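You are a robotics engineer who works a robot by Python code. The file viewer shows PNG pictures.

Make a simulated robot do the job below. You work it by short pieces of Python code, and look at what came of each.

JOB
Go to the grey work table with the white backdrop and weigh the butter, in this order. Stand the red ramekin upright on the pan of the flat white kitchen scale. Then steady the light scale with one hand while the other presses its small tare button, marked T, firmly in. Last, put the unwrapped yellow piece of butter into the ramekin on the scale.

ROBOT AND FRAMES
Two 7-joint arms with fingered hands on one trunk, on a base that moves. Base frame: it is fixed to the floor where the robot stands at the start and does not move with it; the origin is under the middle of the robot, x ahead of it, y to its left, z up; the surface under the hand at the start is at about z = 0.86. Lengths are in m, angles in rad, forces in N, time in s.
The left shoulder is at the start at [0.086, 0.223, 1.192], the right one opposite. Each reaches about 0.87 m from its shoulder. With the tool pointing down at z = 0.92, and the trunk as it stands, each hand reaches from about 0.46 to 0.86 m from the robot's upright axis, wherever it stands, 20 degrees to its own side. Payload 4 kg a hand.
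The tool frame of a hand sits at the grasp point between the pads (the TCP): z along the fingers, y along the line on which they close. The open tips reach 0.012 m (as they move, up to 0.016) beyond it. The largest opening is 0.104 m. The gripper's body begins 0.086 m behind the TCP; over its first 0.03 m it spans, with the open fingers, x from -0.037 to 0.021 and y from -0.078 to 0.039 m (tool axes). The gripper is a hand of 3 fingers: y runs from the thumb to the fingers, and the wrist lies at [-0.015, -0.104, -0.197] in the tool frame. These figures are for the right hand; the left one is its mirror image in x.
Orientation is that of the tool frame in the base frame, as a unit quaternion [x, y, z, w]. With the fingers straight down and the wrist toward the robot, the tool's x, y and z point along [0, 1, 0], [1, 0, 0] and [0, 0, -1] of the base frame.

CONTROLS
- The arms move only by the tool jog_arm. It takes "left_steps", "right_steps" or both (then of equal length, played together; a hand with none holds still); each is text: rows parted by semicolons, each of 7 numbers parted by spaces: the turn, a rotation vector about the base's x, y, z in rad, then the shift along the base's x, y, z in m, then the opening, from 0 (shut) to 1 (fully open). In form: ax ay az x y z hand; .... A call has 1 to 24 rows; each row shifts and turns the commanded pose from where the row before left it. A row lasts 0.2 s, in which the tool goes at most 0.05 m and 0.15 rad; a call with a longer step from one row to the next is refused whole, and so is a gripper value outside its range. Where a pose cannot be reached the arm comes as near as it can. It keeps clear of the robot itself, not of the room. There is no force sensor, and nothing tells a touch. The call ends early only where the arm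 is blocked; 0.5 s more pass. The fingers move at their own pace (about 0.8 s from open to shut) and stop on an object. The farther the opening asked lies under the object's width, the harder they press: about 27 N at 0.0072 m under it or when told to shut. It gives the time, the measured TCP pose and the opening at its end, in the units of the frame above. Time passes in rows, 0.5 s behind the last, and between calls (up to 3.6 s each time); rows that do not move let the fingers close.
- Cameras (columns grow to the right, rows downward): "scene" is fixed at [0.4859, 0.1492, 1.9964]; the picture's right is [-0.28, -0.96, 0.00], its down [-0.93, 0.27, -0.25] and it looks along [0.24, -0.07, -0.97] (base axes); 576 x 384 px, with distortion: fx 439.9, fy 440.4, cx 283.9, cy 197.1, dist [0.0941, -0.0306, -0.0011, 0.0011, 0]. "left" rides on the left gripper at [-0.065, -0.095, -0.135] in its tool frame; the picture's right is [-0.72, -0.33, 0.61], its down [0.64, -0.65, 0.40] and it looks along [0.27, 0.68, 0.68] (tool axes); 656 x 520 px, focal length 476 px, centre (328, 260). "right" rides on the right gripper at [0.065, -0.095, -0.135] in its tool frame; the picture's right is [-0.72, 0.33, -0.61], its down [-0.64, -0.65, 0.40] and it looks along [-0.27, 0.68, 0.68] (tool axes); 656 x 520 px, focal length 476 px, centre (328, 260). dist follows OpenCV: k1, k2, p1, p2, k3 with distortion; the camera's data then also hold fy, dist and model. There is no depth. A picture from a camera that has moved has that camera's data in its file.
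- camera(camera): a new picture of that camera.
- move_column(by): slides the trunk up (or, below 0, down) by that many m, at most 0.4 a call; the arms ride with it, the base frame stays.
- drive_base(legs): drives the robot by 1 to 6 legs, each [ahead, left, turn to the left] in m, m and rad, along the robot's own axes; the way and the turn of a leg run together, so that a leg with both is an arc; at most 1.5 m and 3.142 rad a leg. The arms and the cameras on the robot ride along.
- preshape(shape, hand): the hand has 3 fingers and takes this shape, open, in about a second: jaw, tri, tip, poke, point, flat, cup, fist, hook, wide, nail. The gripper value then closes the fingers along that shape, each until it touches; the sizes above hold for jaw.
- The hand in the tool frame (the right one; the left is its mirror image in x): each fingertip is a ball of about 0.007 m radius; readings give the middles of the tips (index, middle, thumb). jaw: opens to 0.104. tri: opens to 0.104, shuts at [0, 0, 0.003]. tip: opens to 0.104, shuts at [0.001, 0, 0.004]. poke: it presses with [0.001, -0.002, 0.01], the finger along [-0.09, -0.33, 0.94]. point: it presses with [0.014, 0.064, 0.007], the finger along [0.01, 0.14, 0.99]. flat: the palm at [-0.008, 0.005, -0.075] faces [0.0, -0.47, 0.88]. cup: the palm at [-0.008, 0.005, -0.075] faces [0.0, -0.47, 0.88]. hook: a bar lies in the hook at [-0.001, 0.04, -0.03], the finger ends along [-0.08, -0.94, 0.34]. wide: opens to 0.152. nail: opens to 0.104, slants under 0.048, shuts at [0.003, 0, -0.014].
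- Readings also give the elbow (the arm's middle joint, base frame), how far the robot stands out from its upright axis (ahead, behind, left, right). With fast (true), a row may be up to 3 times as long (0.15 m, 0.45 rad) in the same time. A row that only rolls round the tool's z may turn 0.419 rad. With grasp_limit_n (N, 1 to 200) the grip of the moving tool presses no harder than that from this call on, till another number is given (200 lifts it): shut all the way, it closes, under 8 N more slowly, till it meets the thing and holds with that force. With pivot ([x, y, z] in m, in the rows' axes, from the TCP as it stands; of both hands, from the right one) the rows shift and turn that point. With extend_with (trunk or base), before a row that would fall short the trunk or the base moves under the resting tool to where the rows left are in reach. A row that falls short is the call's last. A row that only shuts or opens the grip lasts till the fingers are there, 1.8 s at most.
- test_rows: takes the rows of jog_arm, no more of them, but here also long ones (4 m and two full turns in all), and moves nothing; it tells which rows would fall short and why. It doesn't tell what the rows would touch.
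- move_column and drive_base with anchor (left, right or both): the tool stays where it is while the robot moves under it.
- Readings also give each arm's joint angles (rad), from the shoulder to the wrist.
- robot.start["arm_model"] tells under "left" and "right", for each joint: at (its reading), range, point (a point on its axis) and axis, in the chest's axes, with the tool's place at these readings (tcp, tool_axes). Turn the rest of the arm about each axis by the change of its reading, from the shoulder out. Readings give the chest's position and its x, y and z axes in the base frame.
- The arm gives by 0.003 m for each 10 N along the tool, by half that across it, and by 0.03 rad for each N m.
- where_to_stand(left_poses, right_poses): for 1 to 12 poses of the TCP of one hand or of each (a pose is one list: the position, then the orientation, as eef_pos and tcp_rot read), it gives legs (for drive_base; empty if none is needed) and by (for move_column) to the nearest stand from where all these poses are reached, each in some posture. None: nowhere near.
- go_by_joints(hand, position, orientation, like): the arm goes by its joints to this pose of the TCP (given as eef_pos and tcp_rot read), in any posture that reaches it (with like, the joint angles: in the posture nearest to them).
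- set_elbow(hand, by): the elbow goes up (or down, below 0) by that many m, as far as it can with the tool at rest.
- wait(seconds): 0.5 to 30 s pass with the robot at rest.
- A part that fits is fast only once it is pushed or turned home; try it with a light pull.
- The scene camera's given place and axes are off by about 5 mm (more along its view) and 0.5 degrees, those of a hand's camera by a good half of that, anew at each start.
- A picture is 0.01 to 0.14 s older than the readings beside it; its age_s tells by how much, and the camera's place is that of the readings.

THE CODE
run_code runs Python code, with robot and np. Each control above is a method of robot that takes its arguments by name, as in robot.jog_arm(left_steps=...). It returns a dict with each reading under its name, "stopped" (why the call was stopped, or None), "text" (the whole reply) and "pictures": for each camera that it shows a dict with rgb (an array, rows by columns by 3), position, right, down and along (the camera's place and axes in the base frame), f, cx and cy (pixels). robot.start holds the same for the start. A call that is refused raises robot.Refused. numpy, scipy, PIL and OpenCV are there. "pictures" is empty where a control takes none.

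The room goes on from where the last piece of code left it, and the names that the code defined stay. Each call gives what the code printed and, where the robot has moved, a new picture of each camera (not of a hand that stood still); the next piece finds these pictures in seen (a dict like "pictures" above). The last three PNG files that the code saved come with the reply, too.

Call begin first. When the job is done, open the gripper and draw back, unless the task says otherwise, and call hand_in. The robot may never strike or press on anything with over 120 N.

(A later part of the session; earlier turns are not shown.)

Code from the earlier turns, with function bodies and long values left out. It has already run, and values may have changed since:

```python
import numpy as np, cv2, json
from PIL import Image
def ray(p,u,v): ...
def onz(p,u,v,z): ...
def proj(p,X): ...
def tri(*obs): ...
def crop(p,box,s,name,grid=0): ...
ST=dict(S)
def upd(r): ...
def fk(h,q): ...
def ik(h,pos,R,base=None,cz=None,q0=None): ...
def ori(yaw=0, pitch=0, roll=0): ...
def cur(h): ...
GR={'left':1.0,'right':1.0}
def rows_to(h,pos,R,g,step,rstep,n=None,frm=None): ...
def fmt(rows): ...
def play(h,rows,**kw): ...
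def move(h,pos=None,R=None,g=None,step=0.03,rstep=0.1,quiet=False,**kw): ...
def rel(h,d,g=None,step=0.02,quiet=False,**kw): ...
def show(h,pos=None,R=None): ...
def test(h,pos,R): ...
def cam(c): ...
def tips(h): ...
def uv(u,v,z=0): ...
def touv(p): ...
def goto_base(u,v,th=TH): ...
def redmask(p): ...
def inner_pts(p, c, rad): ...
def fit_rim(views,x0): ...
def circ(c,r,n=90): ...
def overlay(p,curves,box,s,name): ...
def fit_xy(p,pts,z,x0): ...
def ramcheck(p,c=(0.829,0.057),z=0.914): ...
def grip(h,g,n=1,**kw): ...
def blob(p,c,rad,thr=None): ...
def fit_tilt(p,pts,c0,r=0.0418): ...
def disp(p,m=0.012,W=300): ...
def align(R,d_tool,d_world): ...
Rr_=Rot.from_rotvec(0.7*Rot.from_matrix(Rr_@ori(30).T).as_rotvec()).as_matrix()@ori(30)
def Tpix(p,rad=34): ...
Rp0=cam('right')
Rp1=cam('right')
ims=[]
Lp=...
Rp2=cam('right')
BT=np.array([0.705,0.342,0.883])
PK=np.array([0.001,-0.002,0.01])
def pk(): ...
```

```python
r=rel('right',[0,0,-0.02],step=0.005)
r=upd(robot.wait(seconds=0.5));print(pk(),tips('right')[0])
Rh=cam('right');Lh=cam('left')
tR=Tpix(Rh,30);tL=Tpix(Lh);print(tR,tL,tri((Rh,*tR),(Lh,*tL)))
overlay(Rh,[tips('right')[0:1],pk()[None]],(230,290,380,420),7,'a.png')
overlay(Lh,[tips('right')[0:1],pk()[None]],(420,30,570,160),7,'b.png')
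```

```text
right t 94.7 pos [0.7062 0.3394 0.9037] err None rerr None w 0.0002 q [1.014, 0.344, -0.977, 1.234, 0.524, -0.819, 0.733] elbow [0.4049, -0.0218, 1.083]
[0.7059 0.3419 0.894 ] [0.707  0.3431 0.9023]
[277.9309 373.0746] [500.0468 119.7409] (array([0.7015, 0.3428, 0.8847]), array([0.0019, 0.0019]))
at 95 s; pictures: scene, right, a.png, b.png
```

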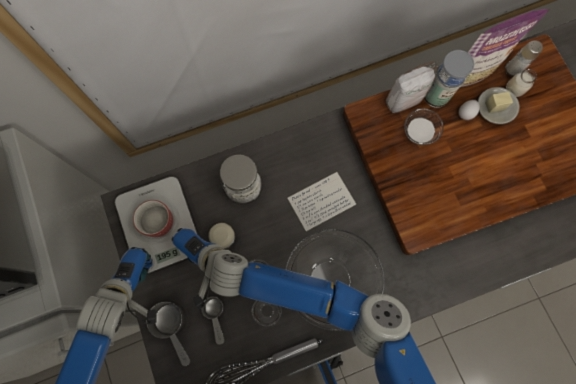

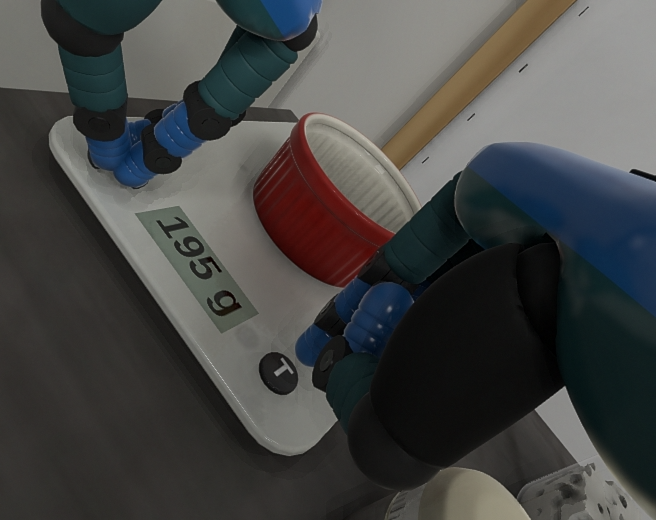

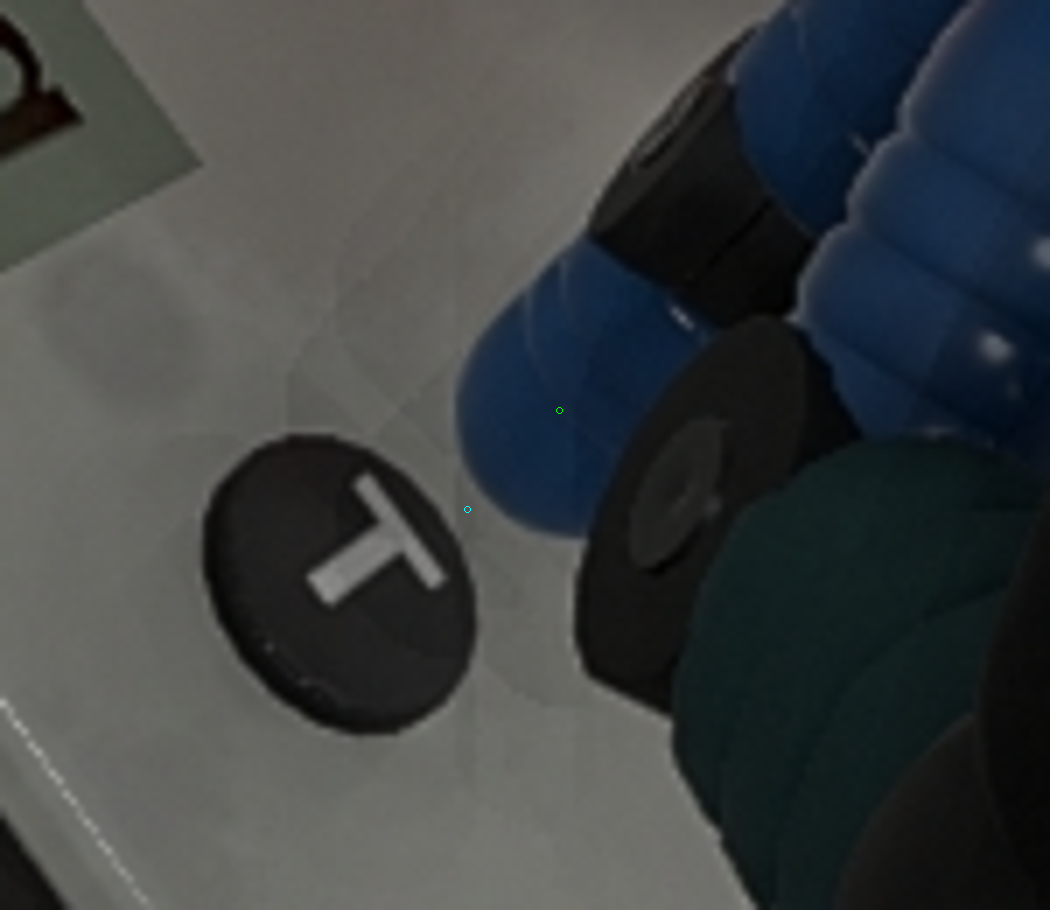

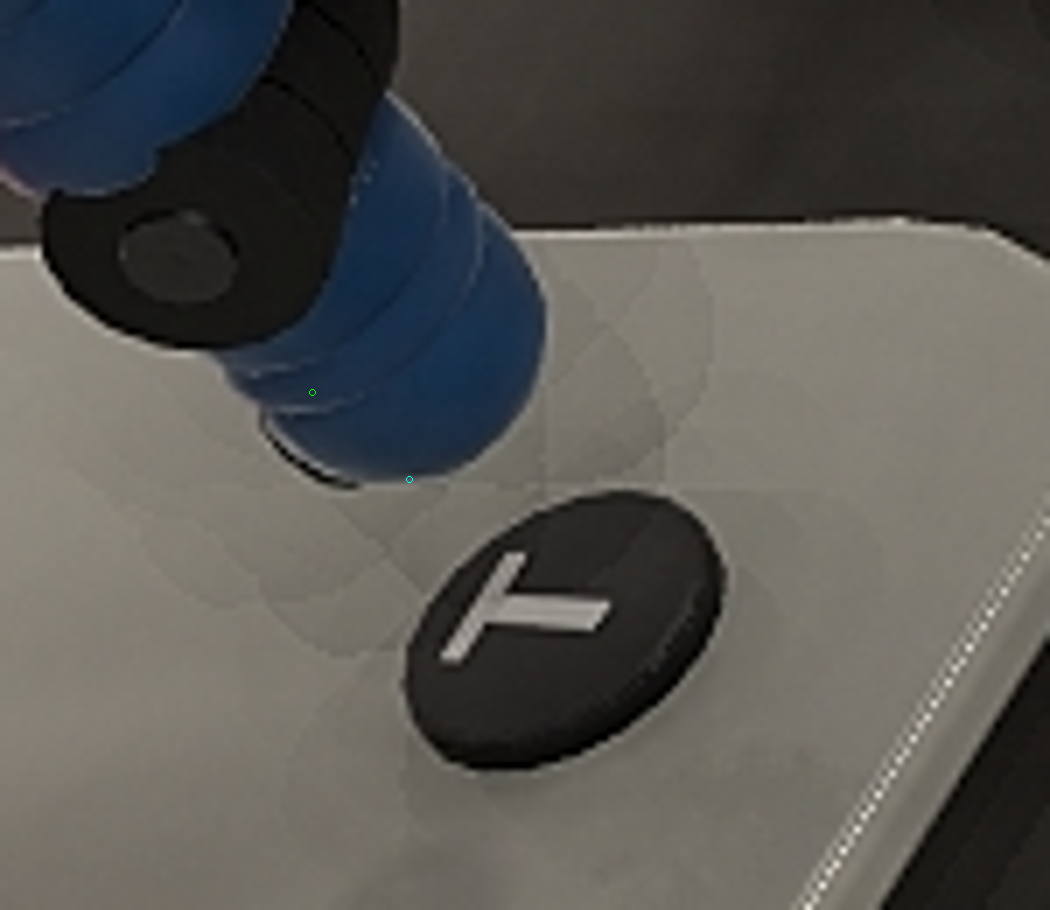

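```python
F,e1=tri((Rh,310.9,349.5),(Lh,477.4,77.4));B,e2=tri((Rh,279.2,371.6),(Lh,499.5,118.4));print(F,e1,B,e2,B-F)
d=B-F
r=rel('right',[d[0],d[1],-0.005],step=0.004)
r=upd(robot.wait(seconds=0.5));print(pk(),tips('right')[0]);show('left')
Rh=cam('right');Lh=cam('left');print(Tpix(Lh))
crop(Rh,(230,290,380,420),7,'a.png',10)
crop(Lh,(420,30,570,160),7,'b.png',10)
```

```text
[0.7001 0.3417 0.9067] [0.0012 0.0012] [0.7012 0.3429 0.8858] [0.002 0.002] [ 0.0012  0.0012 -0.0209]
right t 96.0 pos [0.7067 0.3418 0.8992] err None rerr None w 0.0002 q [1.012, 0.333, -0.979, 1.216, 0.52, -0.806, 0.73] elbow [0.406, -0.0201, 1.0832]
[0.7064 0.3432 0.889 ] [0.7074 0.3444 0.8973]
left t 96.5 pos [0.6898 0.4499 0.8901] err None rerr None w 0.0 q [0.901, 0.853, -0.956, 1.388, 1.038, -0.766, 0.272] elbow [0.2928, 0.6392, 1.1206]
[499.9905 119.7615]
at 96 s; pictures: scene, right, a.png, b.png
```

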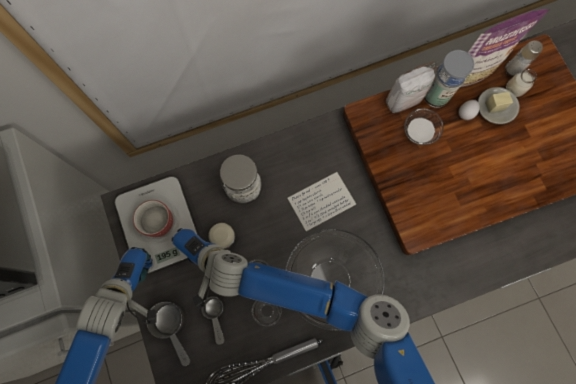

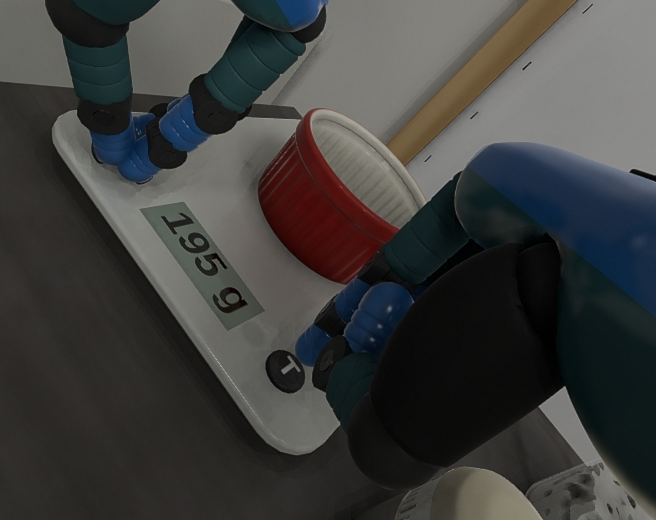

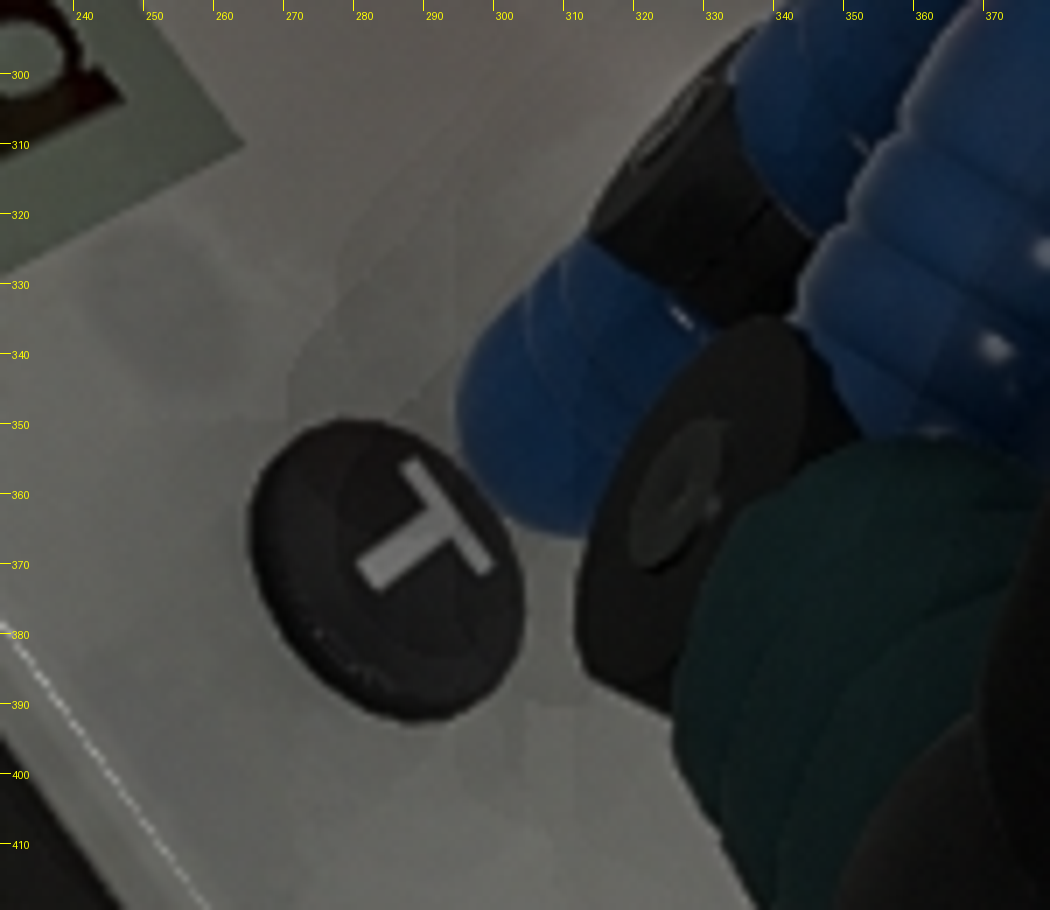

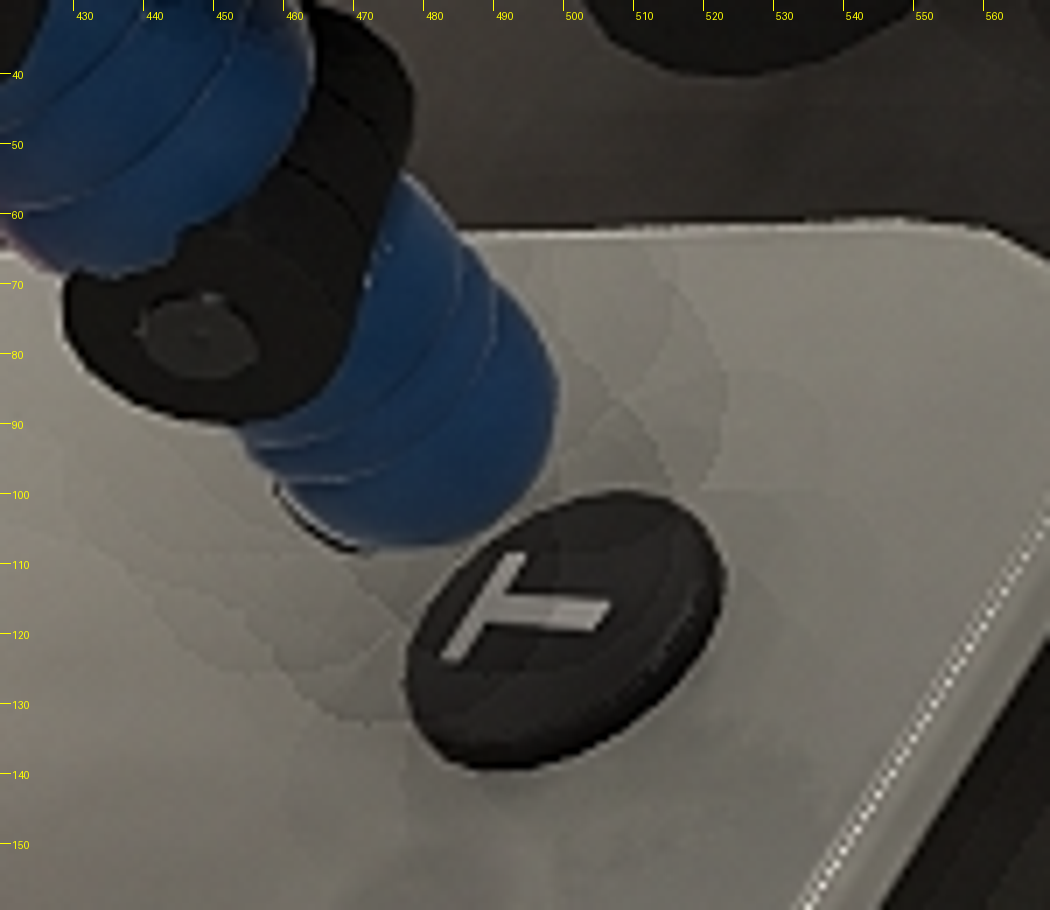

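```python
def both(dl,dr,n=1,hold=1):
    l=[np.r_[0,0,0,np.array(dl)/n,GR['left']]]*n+[np.r_[np.zeros(6),GR['left']]]*hold
    rr=[np.r_[0,0,0,np.array(dr)/n,GR['right']]]*n+[np.r_[np.zeros(6),GR['right']]]*hold
    r=upd(robot.jog_arm(left_steps=fmt(l),right_steps=fmt(rr)))
    print(ST['clock'],'L',cur('left')[0],'R',cur('right')[0],ST['right_fingertips'][0]);return r
ims=[]
def snap():
    p=cam('left');ims.append(p['rgb'][50:330,350:580]);return p
r=both([0,0,-0.001],[0,0,-0.007],n=3);snap()
for i in range(3):
    r=both([0,0,0],[0,0,-0.002]);snap()
Image.fromarray(np.hstack(ims)).resize((230*4*2,560),Image.BICUBIC).save('a.png')
```

```text
97.8 L [0.69   0.4498 0.8901] R [0.708  0.3406 0.8921] [0.002, 0.0014, 0.0023]
98.4 L [0.69   0.4498 0.8901] R [0.7075 0.3429 0.8907] [0.002, 0.0014, 0.0023]
98.8 L [0.69   0.4498 0.8901] R [0.7063 0.3416 0.8888] [0.002, 0.0014, 0.0023]
99.3 L [0.69   0.4498 0.8901] R [0.7074 0.3427 0.8879] [0.0021, -0.0009, 0.0025]
at 99 s; pictures: scene, right, a.png
```

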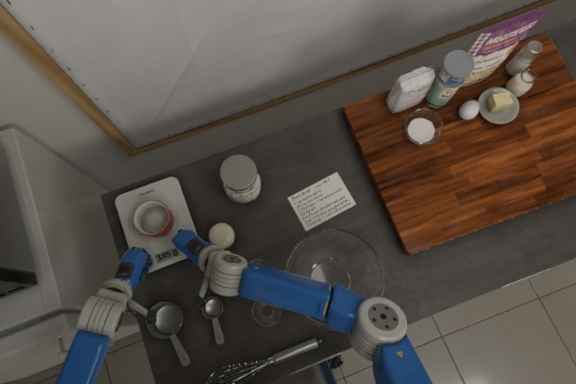

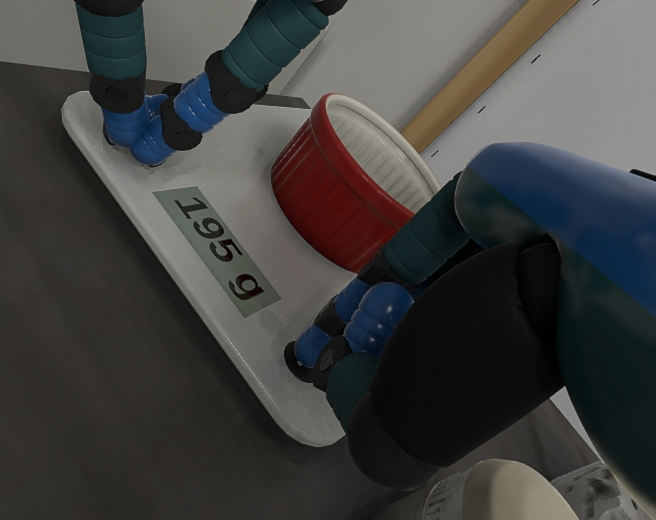

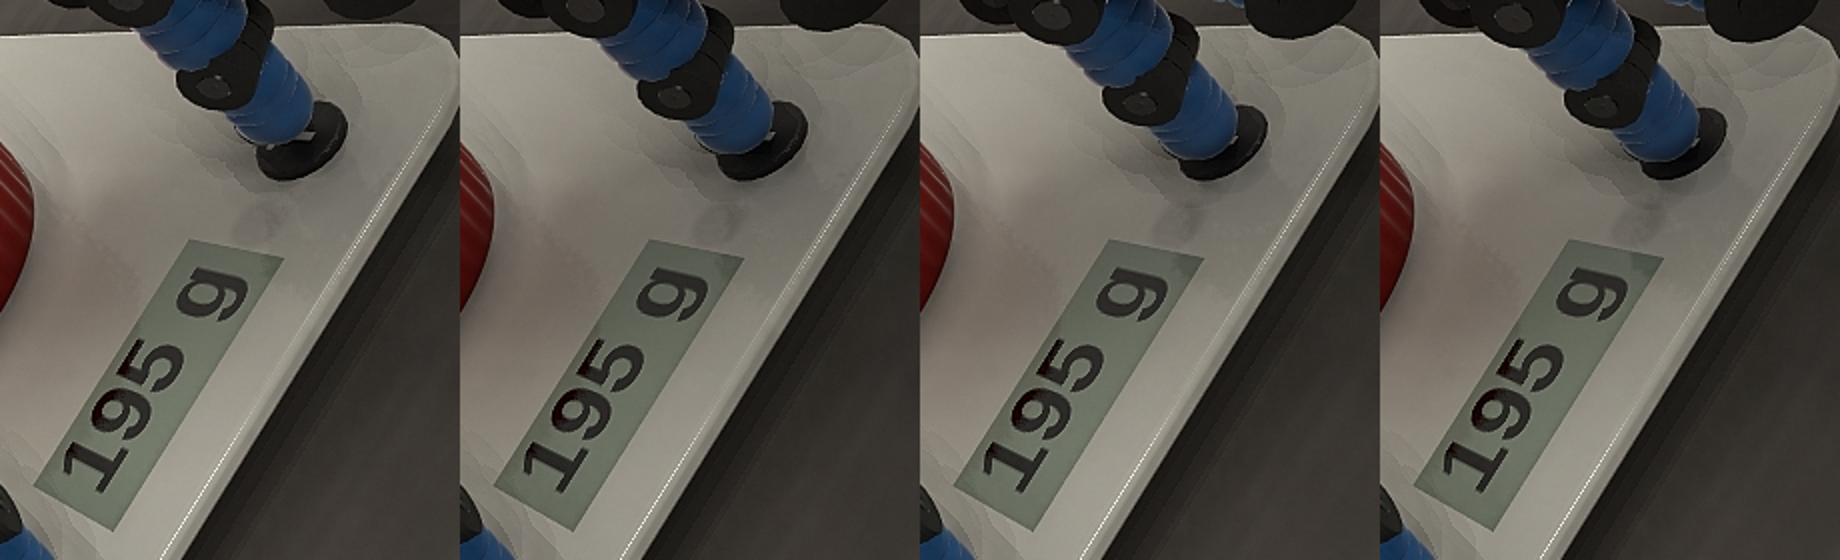

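```python
ims=[];snap()
for i in range(2):
    r=both([0,0,0],[0,0,-0.002],hold=2);snap()
Image.fromarray(np.hstack(ims)).resize((int(230*3*2.6),int(280*2.6)),Image.BICUBIC).save('a.png')
```

```text
100.4 L [0.6899 0.4497 0.89  ] R [0.7081 0.3427 0.8867] [0.0021, -0.0009, 0.0025]
101.2 L [0.6898 0.4496 0.89  ] R [0.7079 0.3429 0.887 ] [0.0021, -0.0009, 0.0025]
at 101 s; pictures: scene, a.png
```

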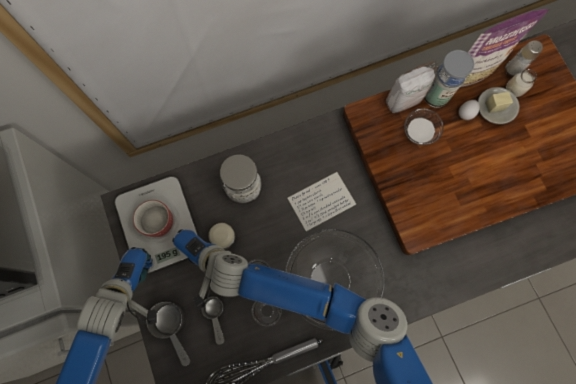

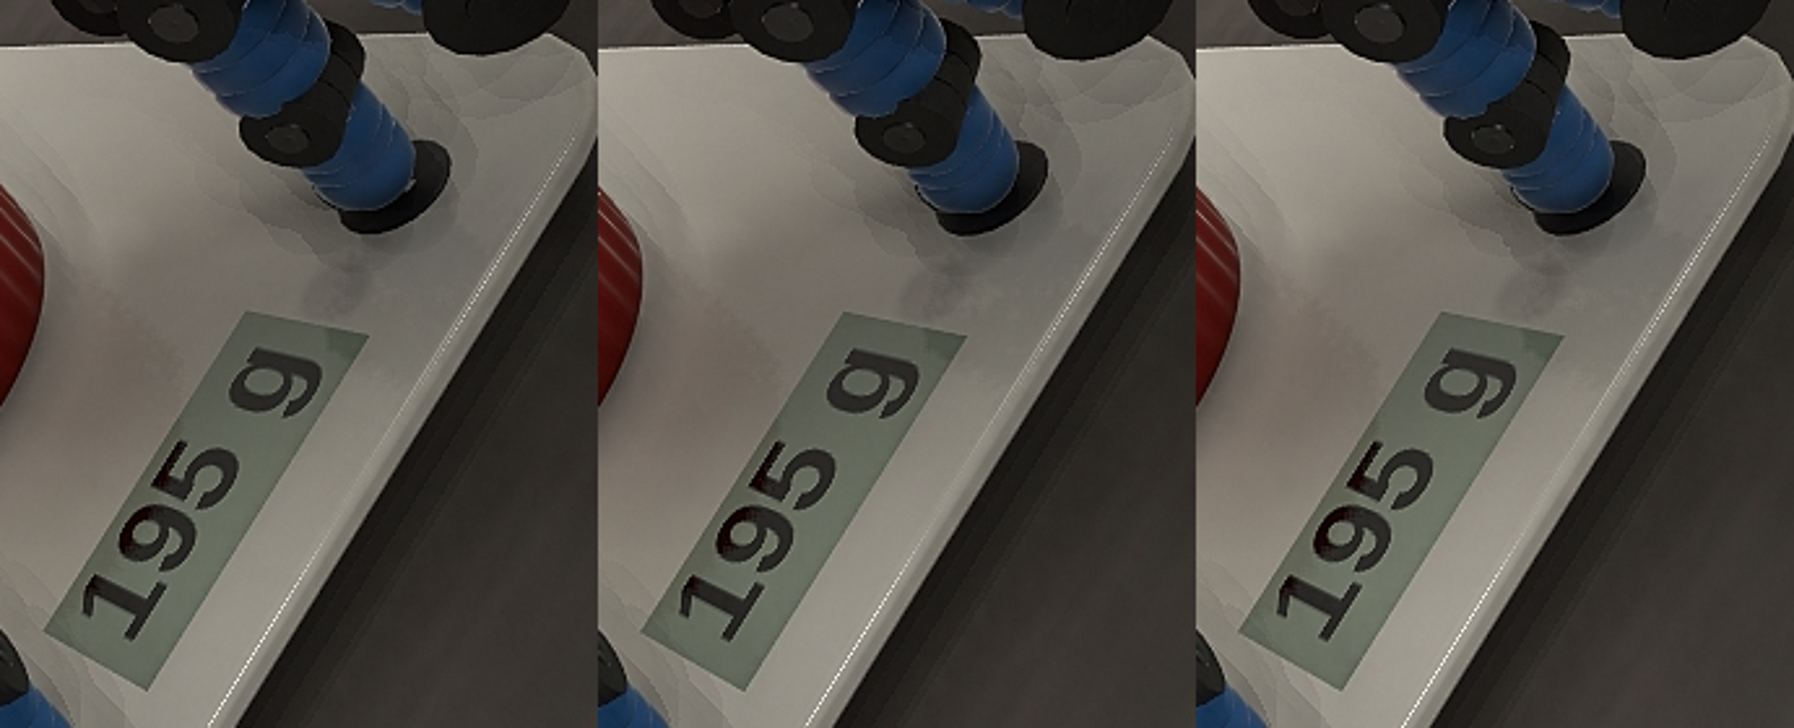

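```python
Ln=cam('left');Rn=cam('right')
def z(p,box,s=12,gam=0.6):
    a=np.array(Image.fromarray(p['rgb']).crop(box).resize(((box[2]-box[0])*s,(box[3]-box[1])*s),Image.BICUBIC)).astype(float)/255
    return (a**gam*255).astype(np.uint8)
box=(465,85,535,150)
Image.fromarray(np.hstack([z(Lh,box),z(Ln,box)])).save('a.png')
print(r['text'])
```

```text
clock: 101.2
left_eef_pos: [0.6898, 0.4496, 0.89]
left_tcp_rot: [0.817, 0.574, 0.027, 0.034]
left_grip_width: 0.0
left_shape: jaw
left_fingertips: [[-0.0053, 0.0038, 0.0045], [0.0097, 0.003, 0.0031], [0.0014, -0.005, 0.0018]]
left_joint angles: [0.901, 0.85, -0.956, 1.381, 1.04, -0.761, 0.267]
left_elbow: [0.2942, 0.6395, 1.118]
right_eef_pos: [0.7079, 0.3429, 0.887]
right_tcp_rot: [0.496, 0.859, 0.122, 0.034]
right_grip_width: 0.0002
right_shape: poke
right_fingertips: [[0.0021, -0.0009, 0.0025], [-0.0093, -0.004, -0.0464], [0.0055, -0.0025, -0.0415]]
right_joint angles: [1.0, 0.314, -0.984, 1.176, 0.503, -0.77, 0.726]
right_elbow: [0.4008, -0.0158, 1.0769]
left joints allow a turn about the tool's z of: [1.222, -2.269]
right joints allow a turn about the tool's z of: [1.396, -0.349]
trunk travel left (down, up): [-0.64, 0.3]
robot x, y, heading: [0.0108, 0.2017, 0.096]
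stands out: [0.747, 0.344, 0.487, 0.326]
chest position: [0.0134, 0.1996, 1.2241]
chest axes: [[0.9953, 0.0973, -0.0004], [-0.0973, 0.9953, -0.0006], [0.0004, 0.0006, 1.0]]
at 101 s; pictures: a.png
```

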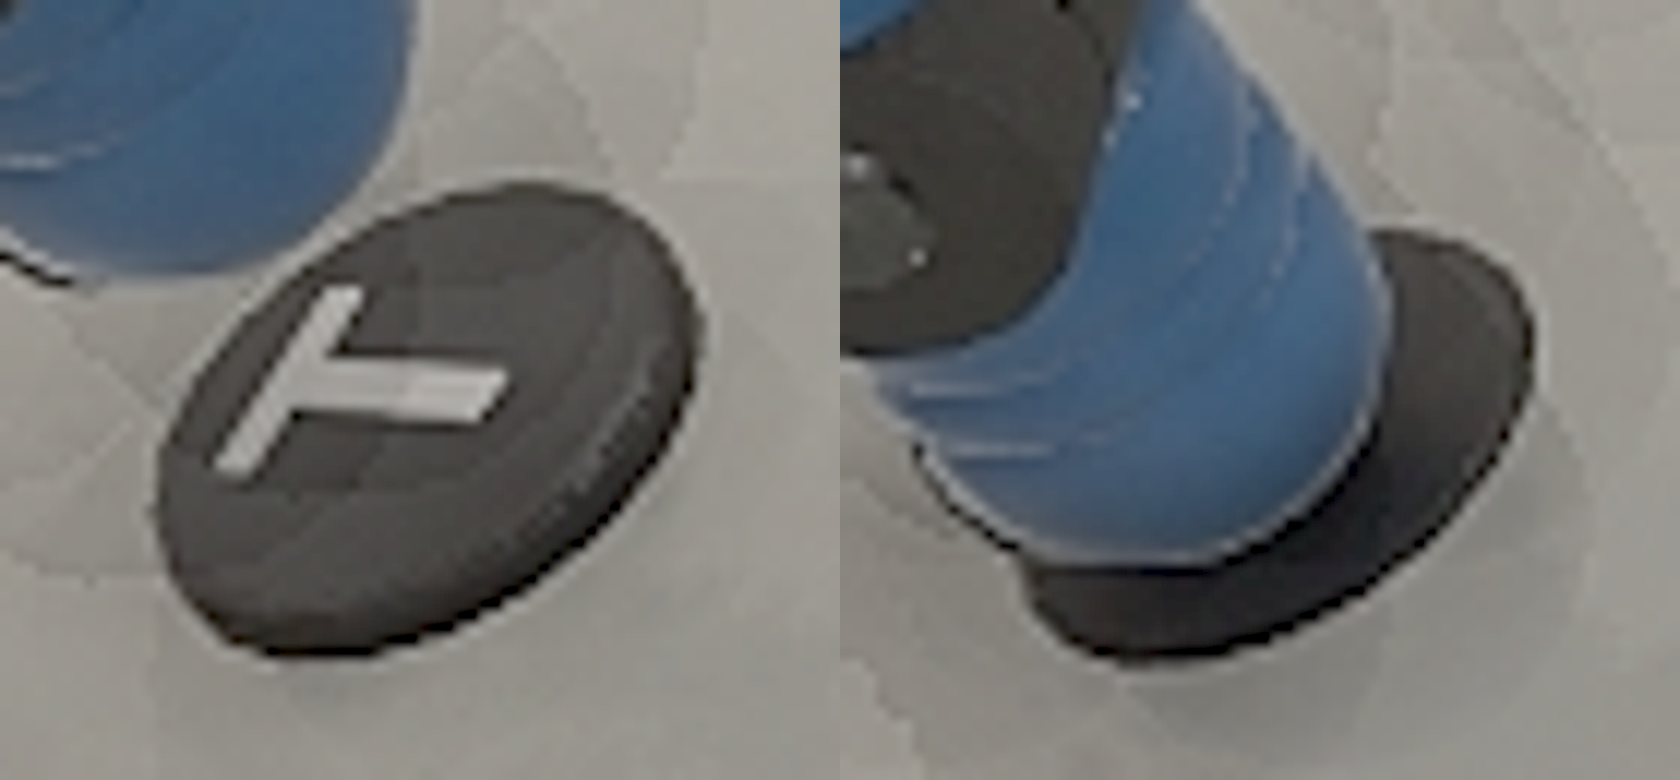

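```python
ims=[]
r=both([0,0,-0.0005],[0,0,-0.002],hold=2);p1=snap()
r=both([0,0,0],[0,0,0.02],n=4,hold=1);p2=snap()
r=upd(robot.wait(seconds=1.5));p3=snap()
Image.fromarray(np.hstack(ims)).resize((int(230*3*2.6),int(280*2.6)),Image.BICUBIC).save('a.png')
Image.fromarray(np.hstack([z(Ln,box),z(p1,box)])).save('b.png')
```

```text
101.9 L [0.6896 0.4495 0.89  ] R [0.7076 0.3428 0.8869] [0.0021, -0.0009, 0.0025]
103.1 L [0.69   0.4499 0.89  ] R [0.71   0.342  0.9003] [0.002, 0.001, 0.0029]
at 105 s; pictures: scene, right, a.png, b.png
```

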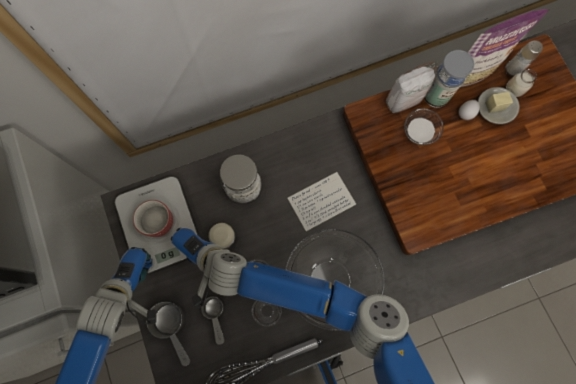

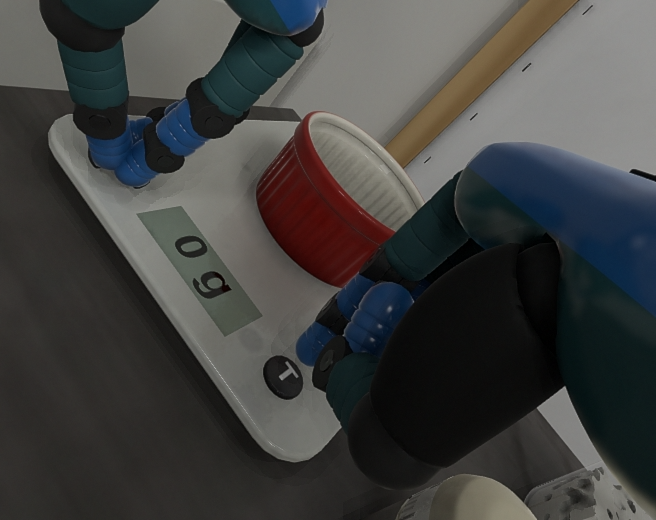

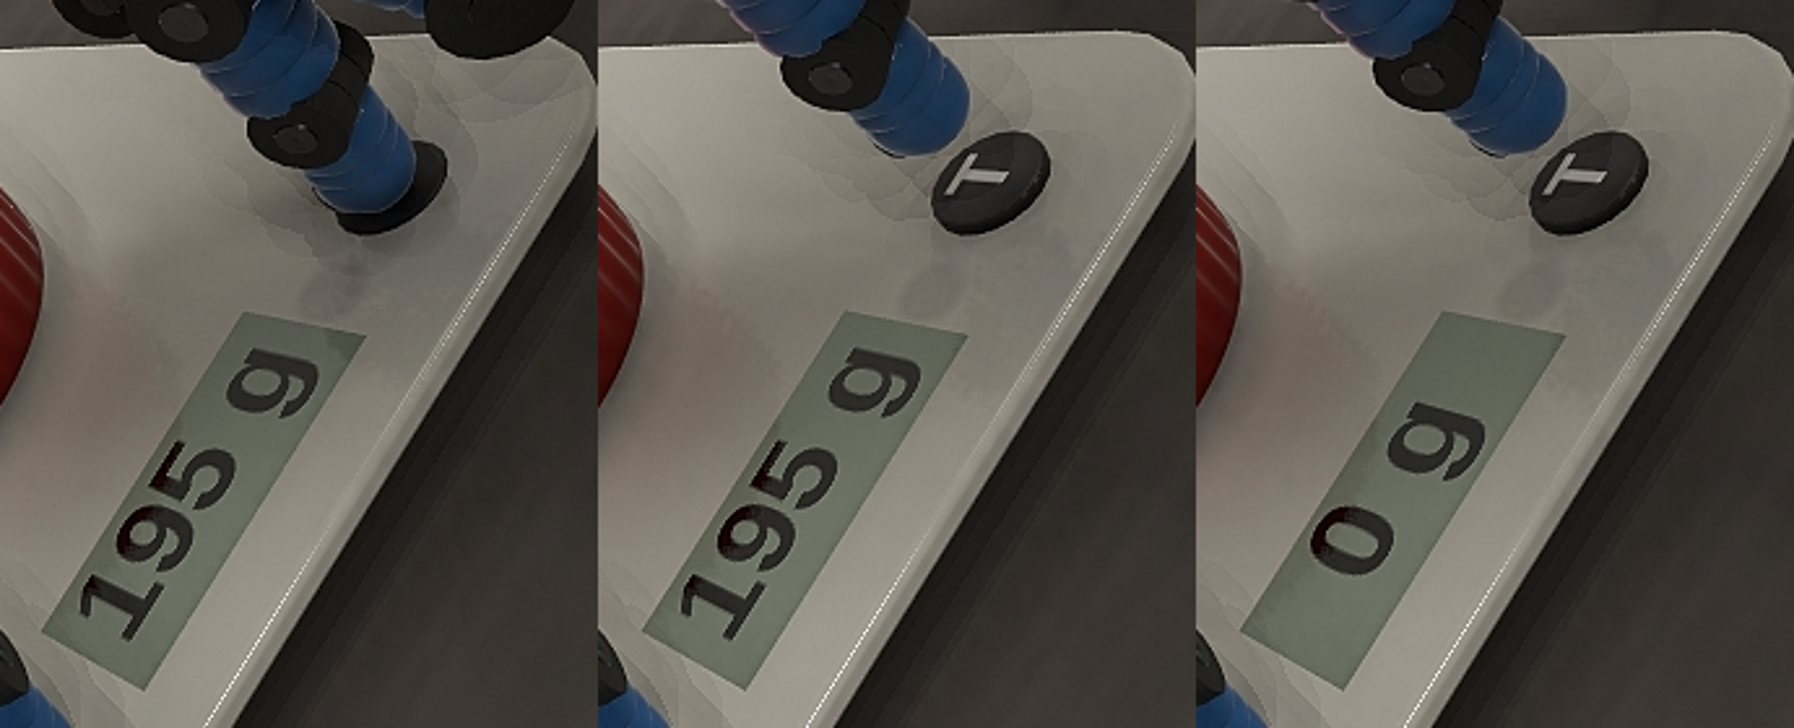

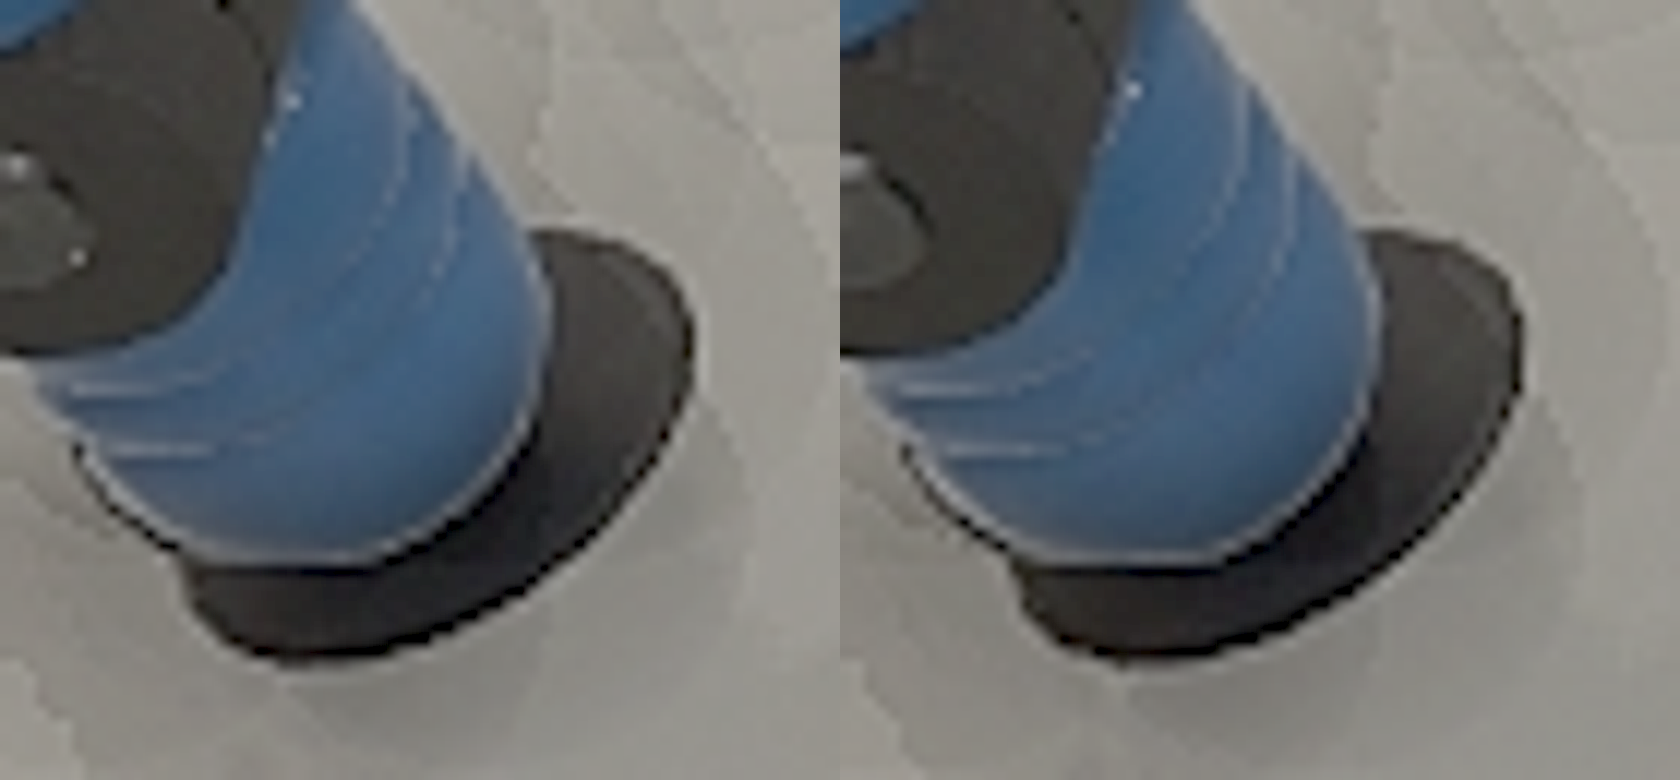

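```python
r=rel('right',[-0.01,-0.005,0.09],step=0.015)
r=rel('left',[0,0,0.02],step=0.005)
r=rel('left',[-0.03,0.0,0.09],step=0.018)
r=rel('right',[-0.06,-0.08,0.07],step=0.02)
r=upd(robot.wait(seconds=2))
Li=cam('left');Ri=cam('right')
print(fit_rim([(Li,inner_pts(Li,proj(Li,[0.789,0.401,0.93])[0],90)[36:]),(Ri,inner_pts(Ri,proj(Ri,[0.789,0.401,0.93])[0],90))],[0.789,0.401,0.93,0.042]))
```

```text
right t 106.4 pos [0.6971 0.3373 0.9909] err None rerr None w 0.0002 q [1.094, 0.417, -0.916, 1.396, 0.611, -0.993, 0.735] elbow [0.418, -0.0385, 1.1163]
left t 107.9 pos [0.6909 0.4503 0.9058] err None rerr None w 0.0 q [0.911, 0.871, -0.944, 1.412, 1.051, -0.791, 0.278] elbow [0.2928, 0.6446, 1.1262]
left t 109.6 pos [0.6595 0.4516 0.9948] err None rerr None w 0.0 q [0.956, 1.018, -0.862, 1.648, 1.105, -0.956, 0.368] elbow [0.2742, 0.6694, 1.1637]
right t 111.4 pos [0.6377 0.2563 1.0595] err None rerr None w 0.0002 q [1.038, 0.703, -0.817, 1.848, 0.724, -1.194, 0.805] elbow [0.4037, -0.1285, 1.1336]
Traceback (most recent call last):
  File "code40", line 8, in <module>
    print(fit_rim([(Li,inner_pts(Li,proj(Li,[0.789,0.401,0.93])[0],90)[36:]),(Ri,inner_pts(Ri,proj(Ri,[0.789,0.401,0.93])[0],90))],[0.789,0.401,0.93,0.042]))
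          ~~~~~~~^^^^^^^^^^^^^^^^^^^^^^^^^^^^^^^^^^^^^^^^^^^^^^^^^^^^^^^^^^^^^^^^^^^^^^^^^^^^^^^^^^^^^^^^^^^^^^^^^^^^^^^^^^^^^^^^^^^^^^^^^^^^^^^^^^^^^^^^^^^
  File "code10", line 20, in fit_rim
    s=least_squares(f,x0,loss='soft_l1',f_scale=0.001);return s.x,np.std(f(s.x))
  File "code10", line 18, in f
    X=np.array([onz(p,u,v,x[2]) for u,v in pts]);res.append(np.linalg.norm(X[:,:2]-x[:2],axis=1)-x[3])
                                                                           ~^^^^^^
IndexError: too many indices for array: array is 1-dimensional, but 2 were indexed
at 113 s; pictures: scene, right, left
```

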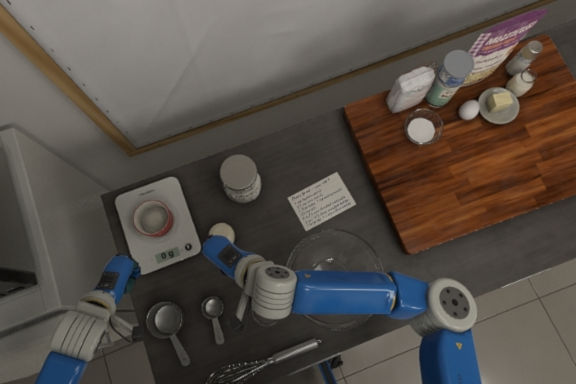

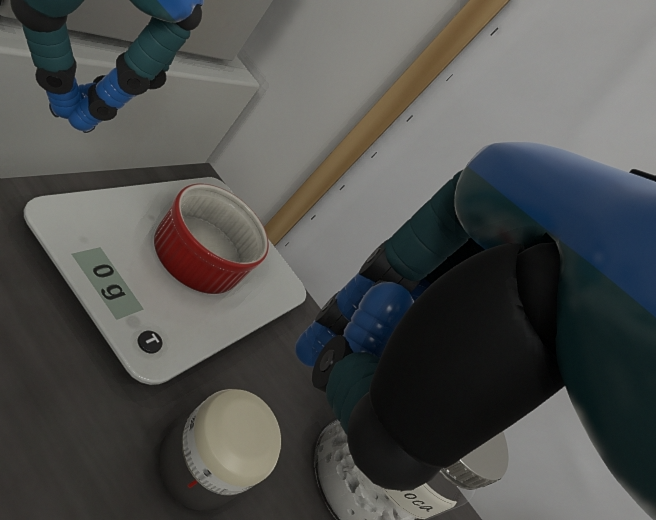

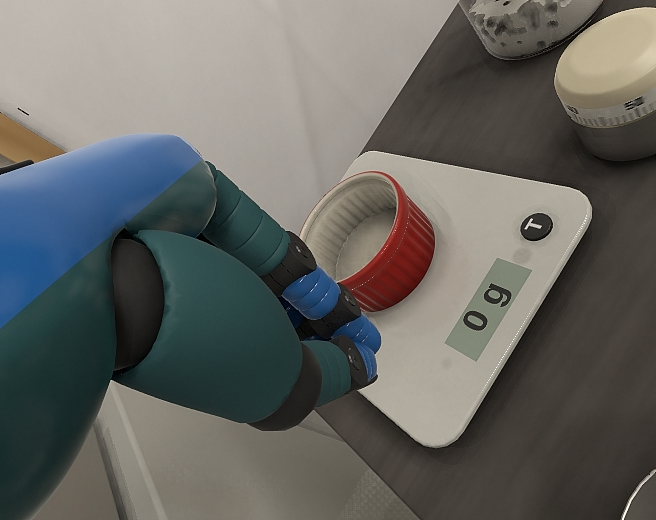

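```python
r=move('left',[0.665,0.43,0.97],ori(-20,0),g=0.33,step=0.015,rstep=0.05)
r=grip('left',0.33,n=2)
Rs=cam('right');Ls=cam('left')
p,Rl=cur('left')
curves=[]
for zz in (0.01,0,-0.01,-0.02,-0.03,-0.04):
    curves.append(np.array([p+Rl@np.array([-0.006,y,zz]) for y in (-0.06,0.06)]))
for y in np.arange(-0.06,0.061,0.01):
    curves.append(np.array([p+Rl@np.array([-0.006,y,zz]) for zz in (0.01,-0.04)]))
c=proj(Rs,p)[0];print(c)
bx=(int(c[0]-100),int(c[1]-110),int(c[0]+110),int(c[1]+40))
overlay(Rs,curves+[t[None] for t in tips('left')],bx,7,'a.png')
```

```text
left t 114.6 pos [0.664  0.428  0.9706] err [-0.001  -0.002   0.0006] rerr [ 0.0023 -0.0033 -0.0036] w 0.0346 q [1.011, 0.932, -0.93, 1.567, 1.108, -1.007, 0.372] elbow [0.2984, 0.6515, 1.1613]
left t 115.0 pos [0.6642 0.4281 0.9706] err None rerr None w 0.0355 q [1.011, 0.932, -0.93, 1.567, 1.108, -1.005, 0.372] elbow [0.2984, 0.6515, 1.1613]
tips [[-0.0059, 0.0243, 0.0041], [0.0114, 0.0244, 0.0036], [0.0, -0.0249, 0.0023]]
[ 81.2038 166.1344]
at 115 s; pictures: scene, left, a.png
```

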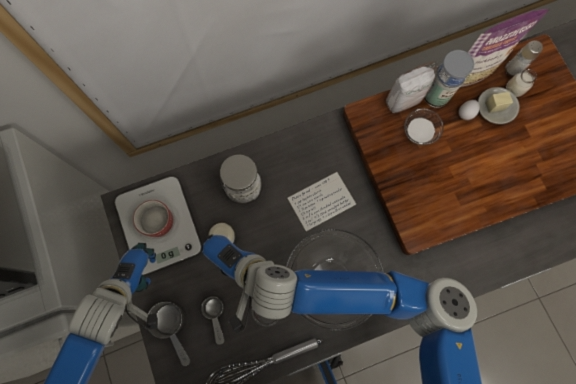

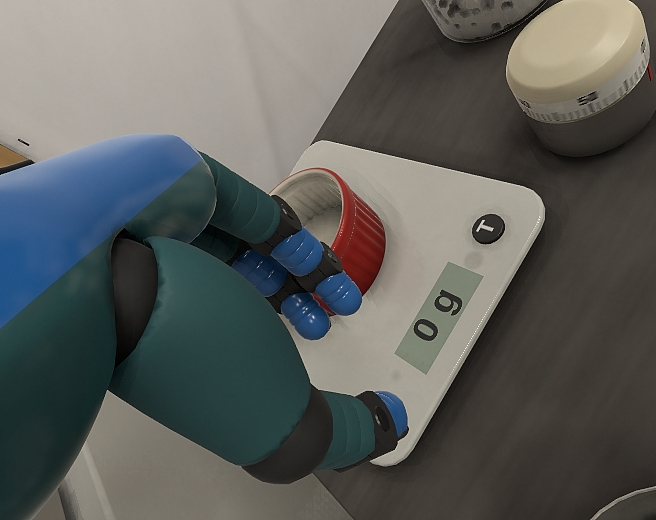

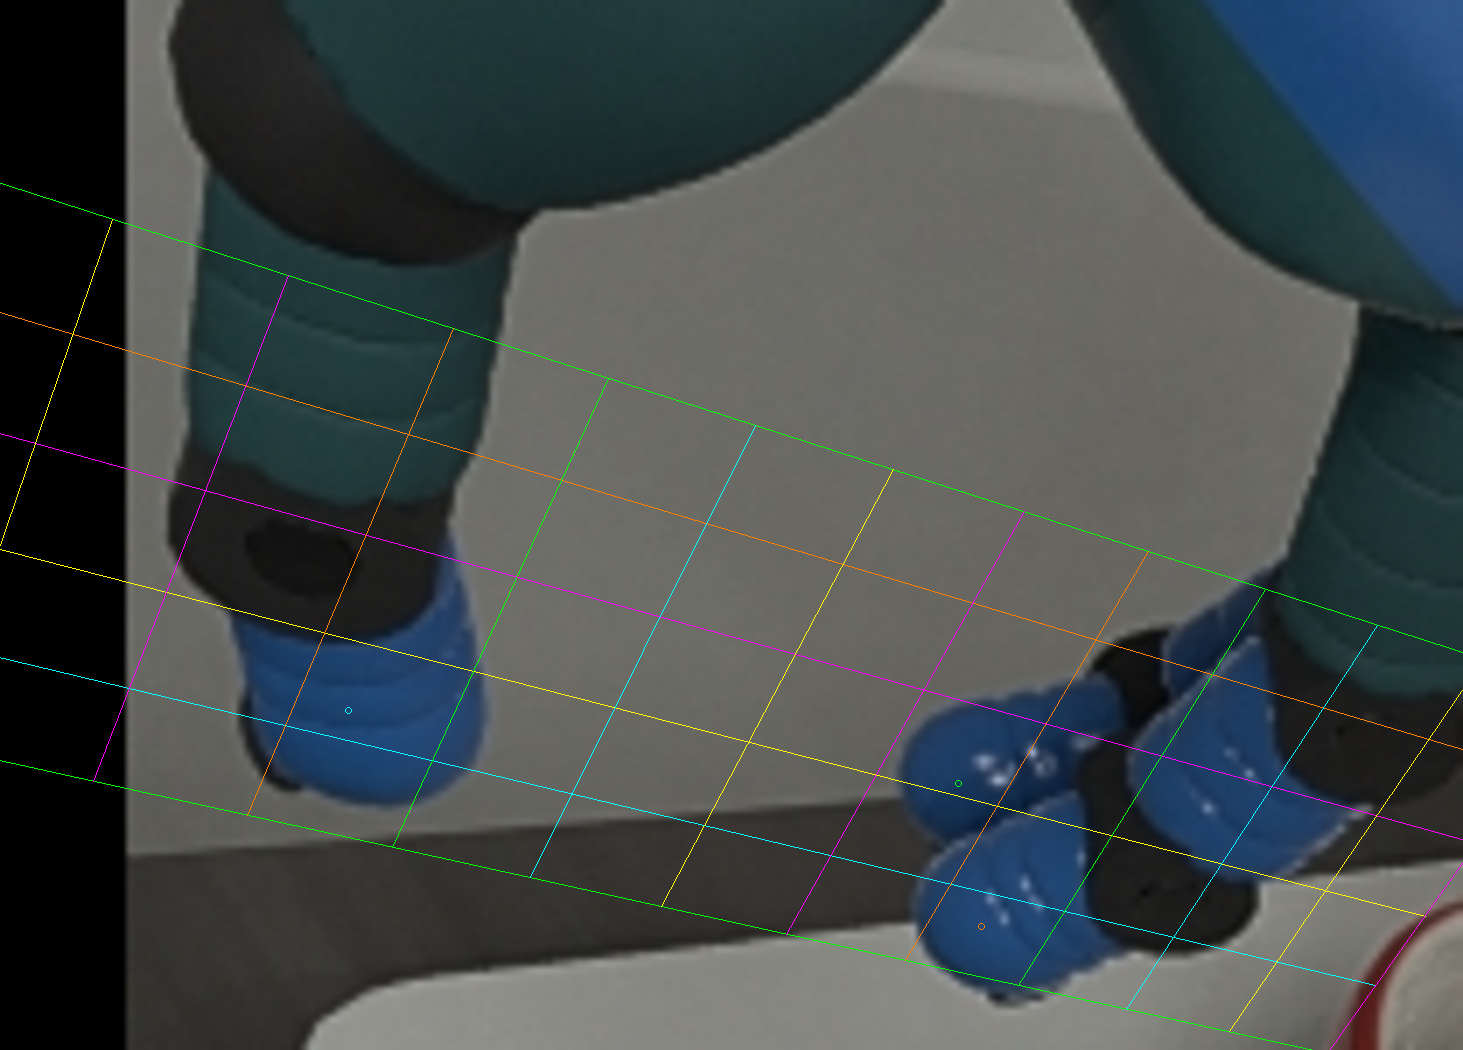

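```python
r=move('left',[0.675,0.43,0.985],ori(-12,0),step=0.015,rstep=0.05)
def sideview(name):
    Rs=cam('right');p,Rl=cur('left');curves=[]
    for zz in (0.01,0,-0.01,-0.02,-0.03,-0.04):
        curves.append(np.array([p+Rl@np.array([0,y,zz]) for y in (-0.06,0.06)]))
    for y in np.arange(-0.06,0.061,0.01):
        curves.append(np.array([p+Rl@np.array([0,y,zz]) for zz in (0.01,-0.04)]))
    c=proj(Rs,p)[0];bx=(int(c[0]-100),int(c[1]-110),int(c[0]+130),int(c[1]+50))
    overlay(Rs,curves+[t[None] for t in tips('left')],bx,6,name)
r=upd(robot.preshape(shape='tip',hand='left'));r=grip('left',0.33,n=3);sideview('a.png');Lt=cam('left')
r=upd(robot.preshape(shape='tri',hand='left'));r=grip('left',0.33,n=3);sideview('b.png')
Image.fromarray(Lt['rgb']).save('c.png')
```

```text
left t 116.1 pos [0.6759 0.4309 0.9846] err [ 0.0009  0.0009 -0.0004] rerr [-0.0013  0.0016  0.0025] w 0.0355 q [1.045, 0.911, -0.927, 1.553, 1.03, -1.079, 0.543] elbow [0.3054, 0.645, 1.1688]
left t 119.0 pos [0.6755 0.4313 0.9845] err None rerr None w 0.0351 q [1.045, 0.913, -0.927, 1.553, 1.028, -1.079, 0.543] elbow [0.3054, 0.645, 1.1688]
tips [[0.0002, 0.0242, 0.0041], [0.0093, -0.0037, -0.0474], [-0.0003, -0.0255, 0.0026]]
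left t 121.9 pos [0.6755 0.4313 0.9845] err None rerr None w 0.0339 q [1.045, 0.913, -0.927, 1.553, 1.028, -1.079, 0.543] elbow [0.3054, 0.645, 1.1688]
tips [[-0.0087, 0.024, 0.0041], [0.0092, 0.0234, 0.0043], [-0.0002, -0.0247, 0.0033]]
at 122 s; pictures: scene, left, a.png, b.png, c.png
```

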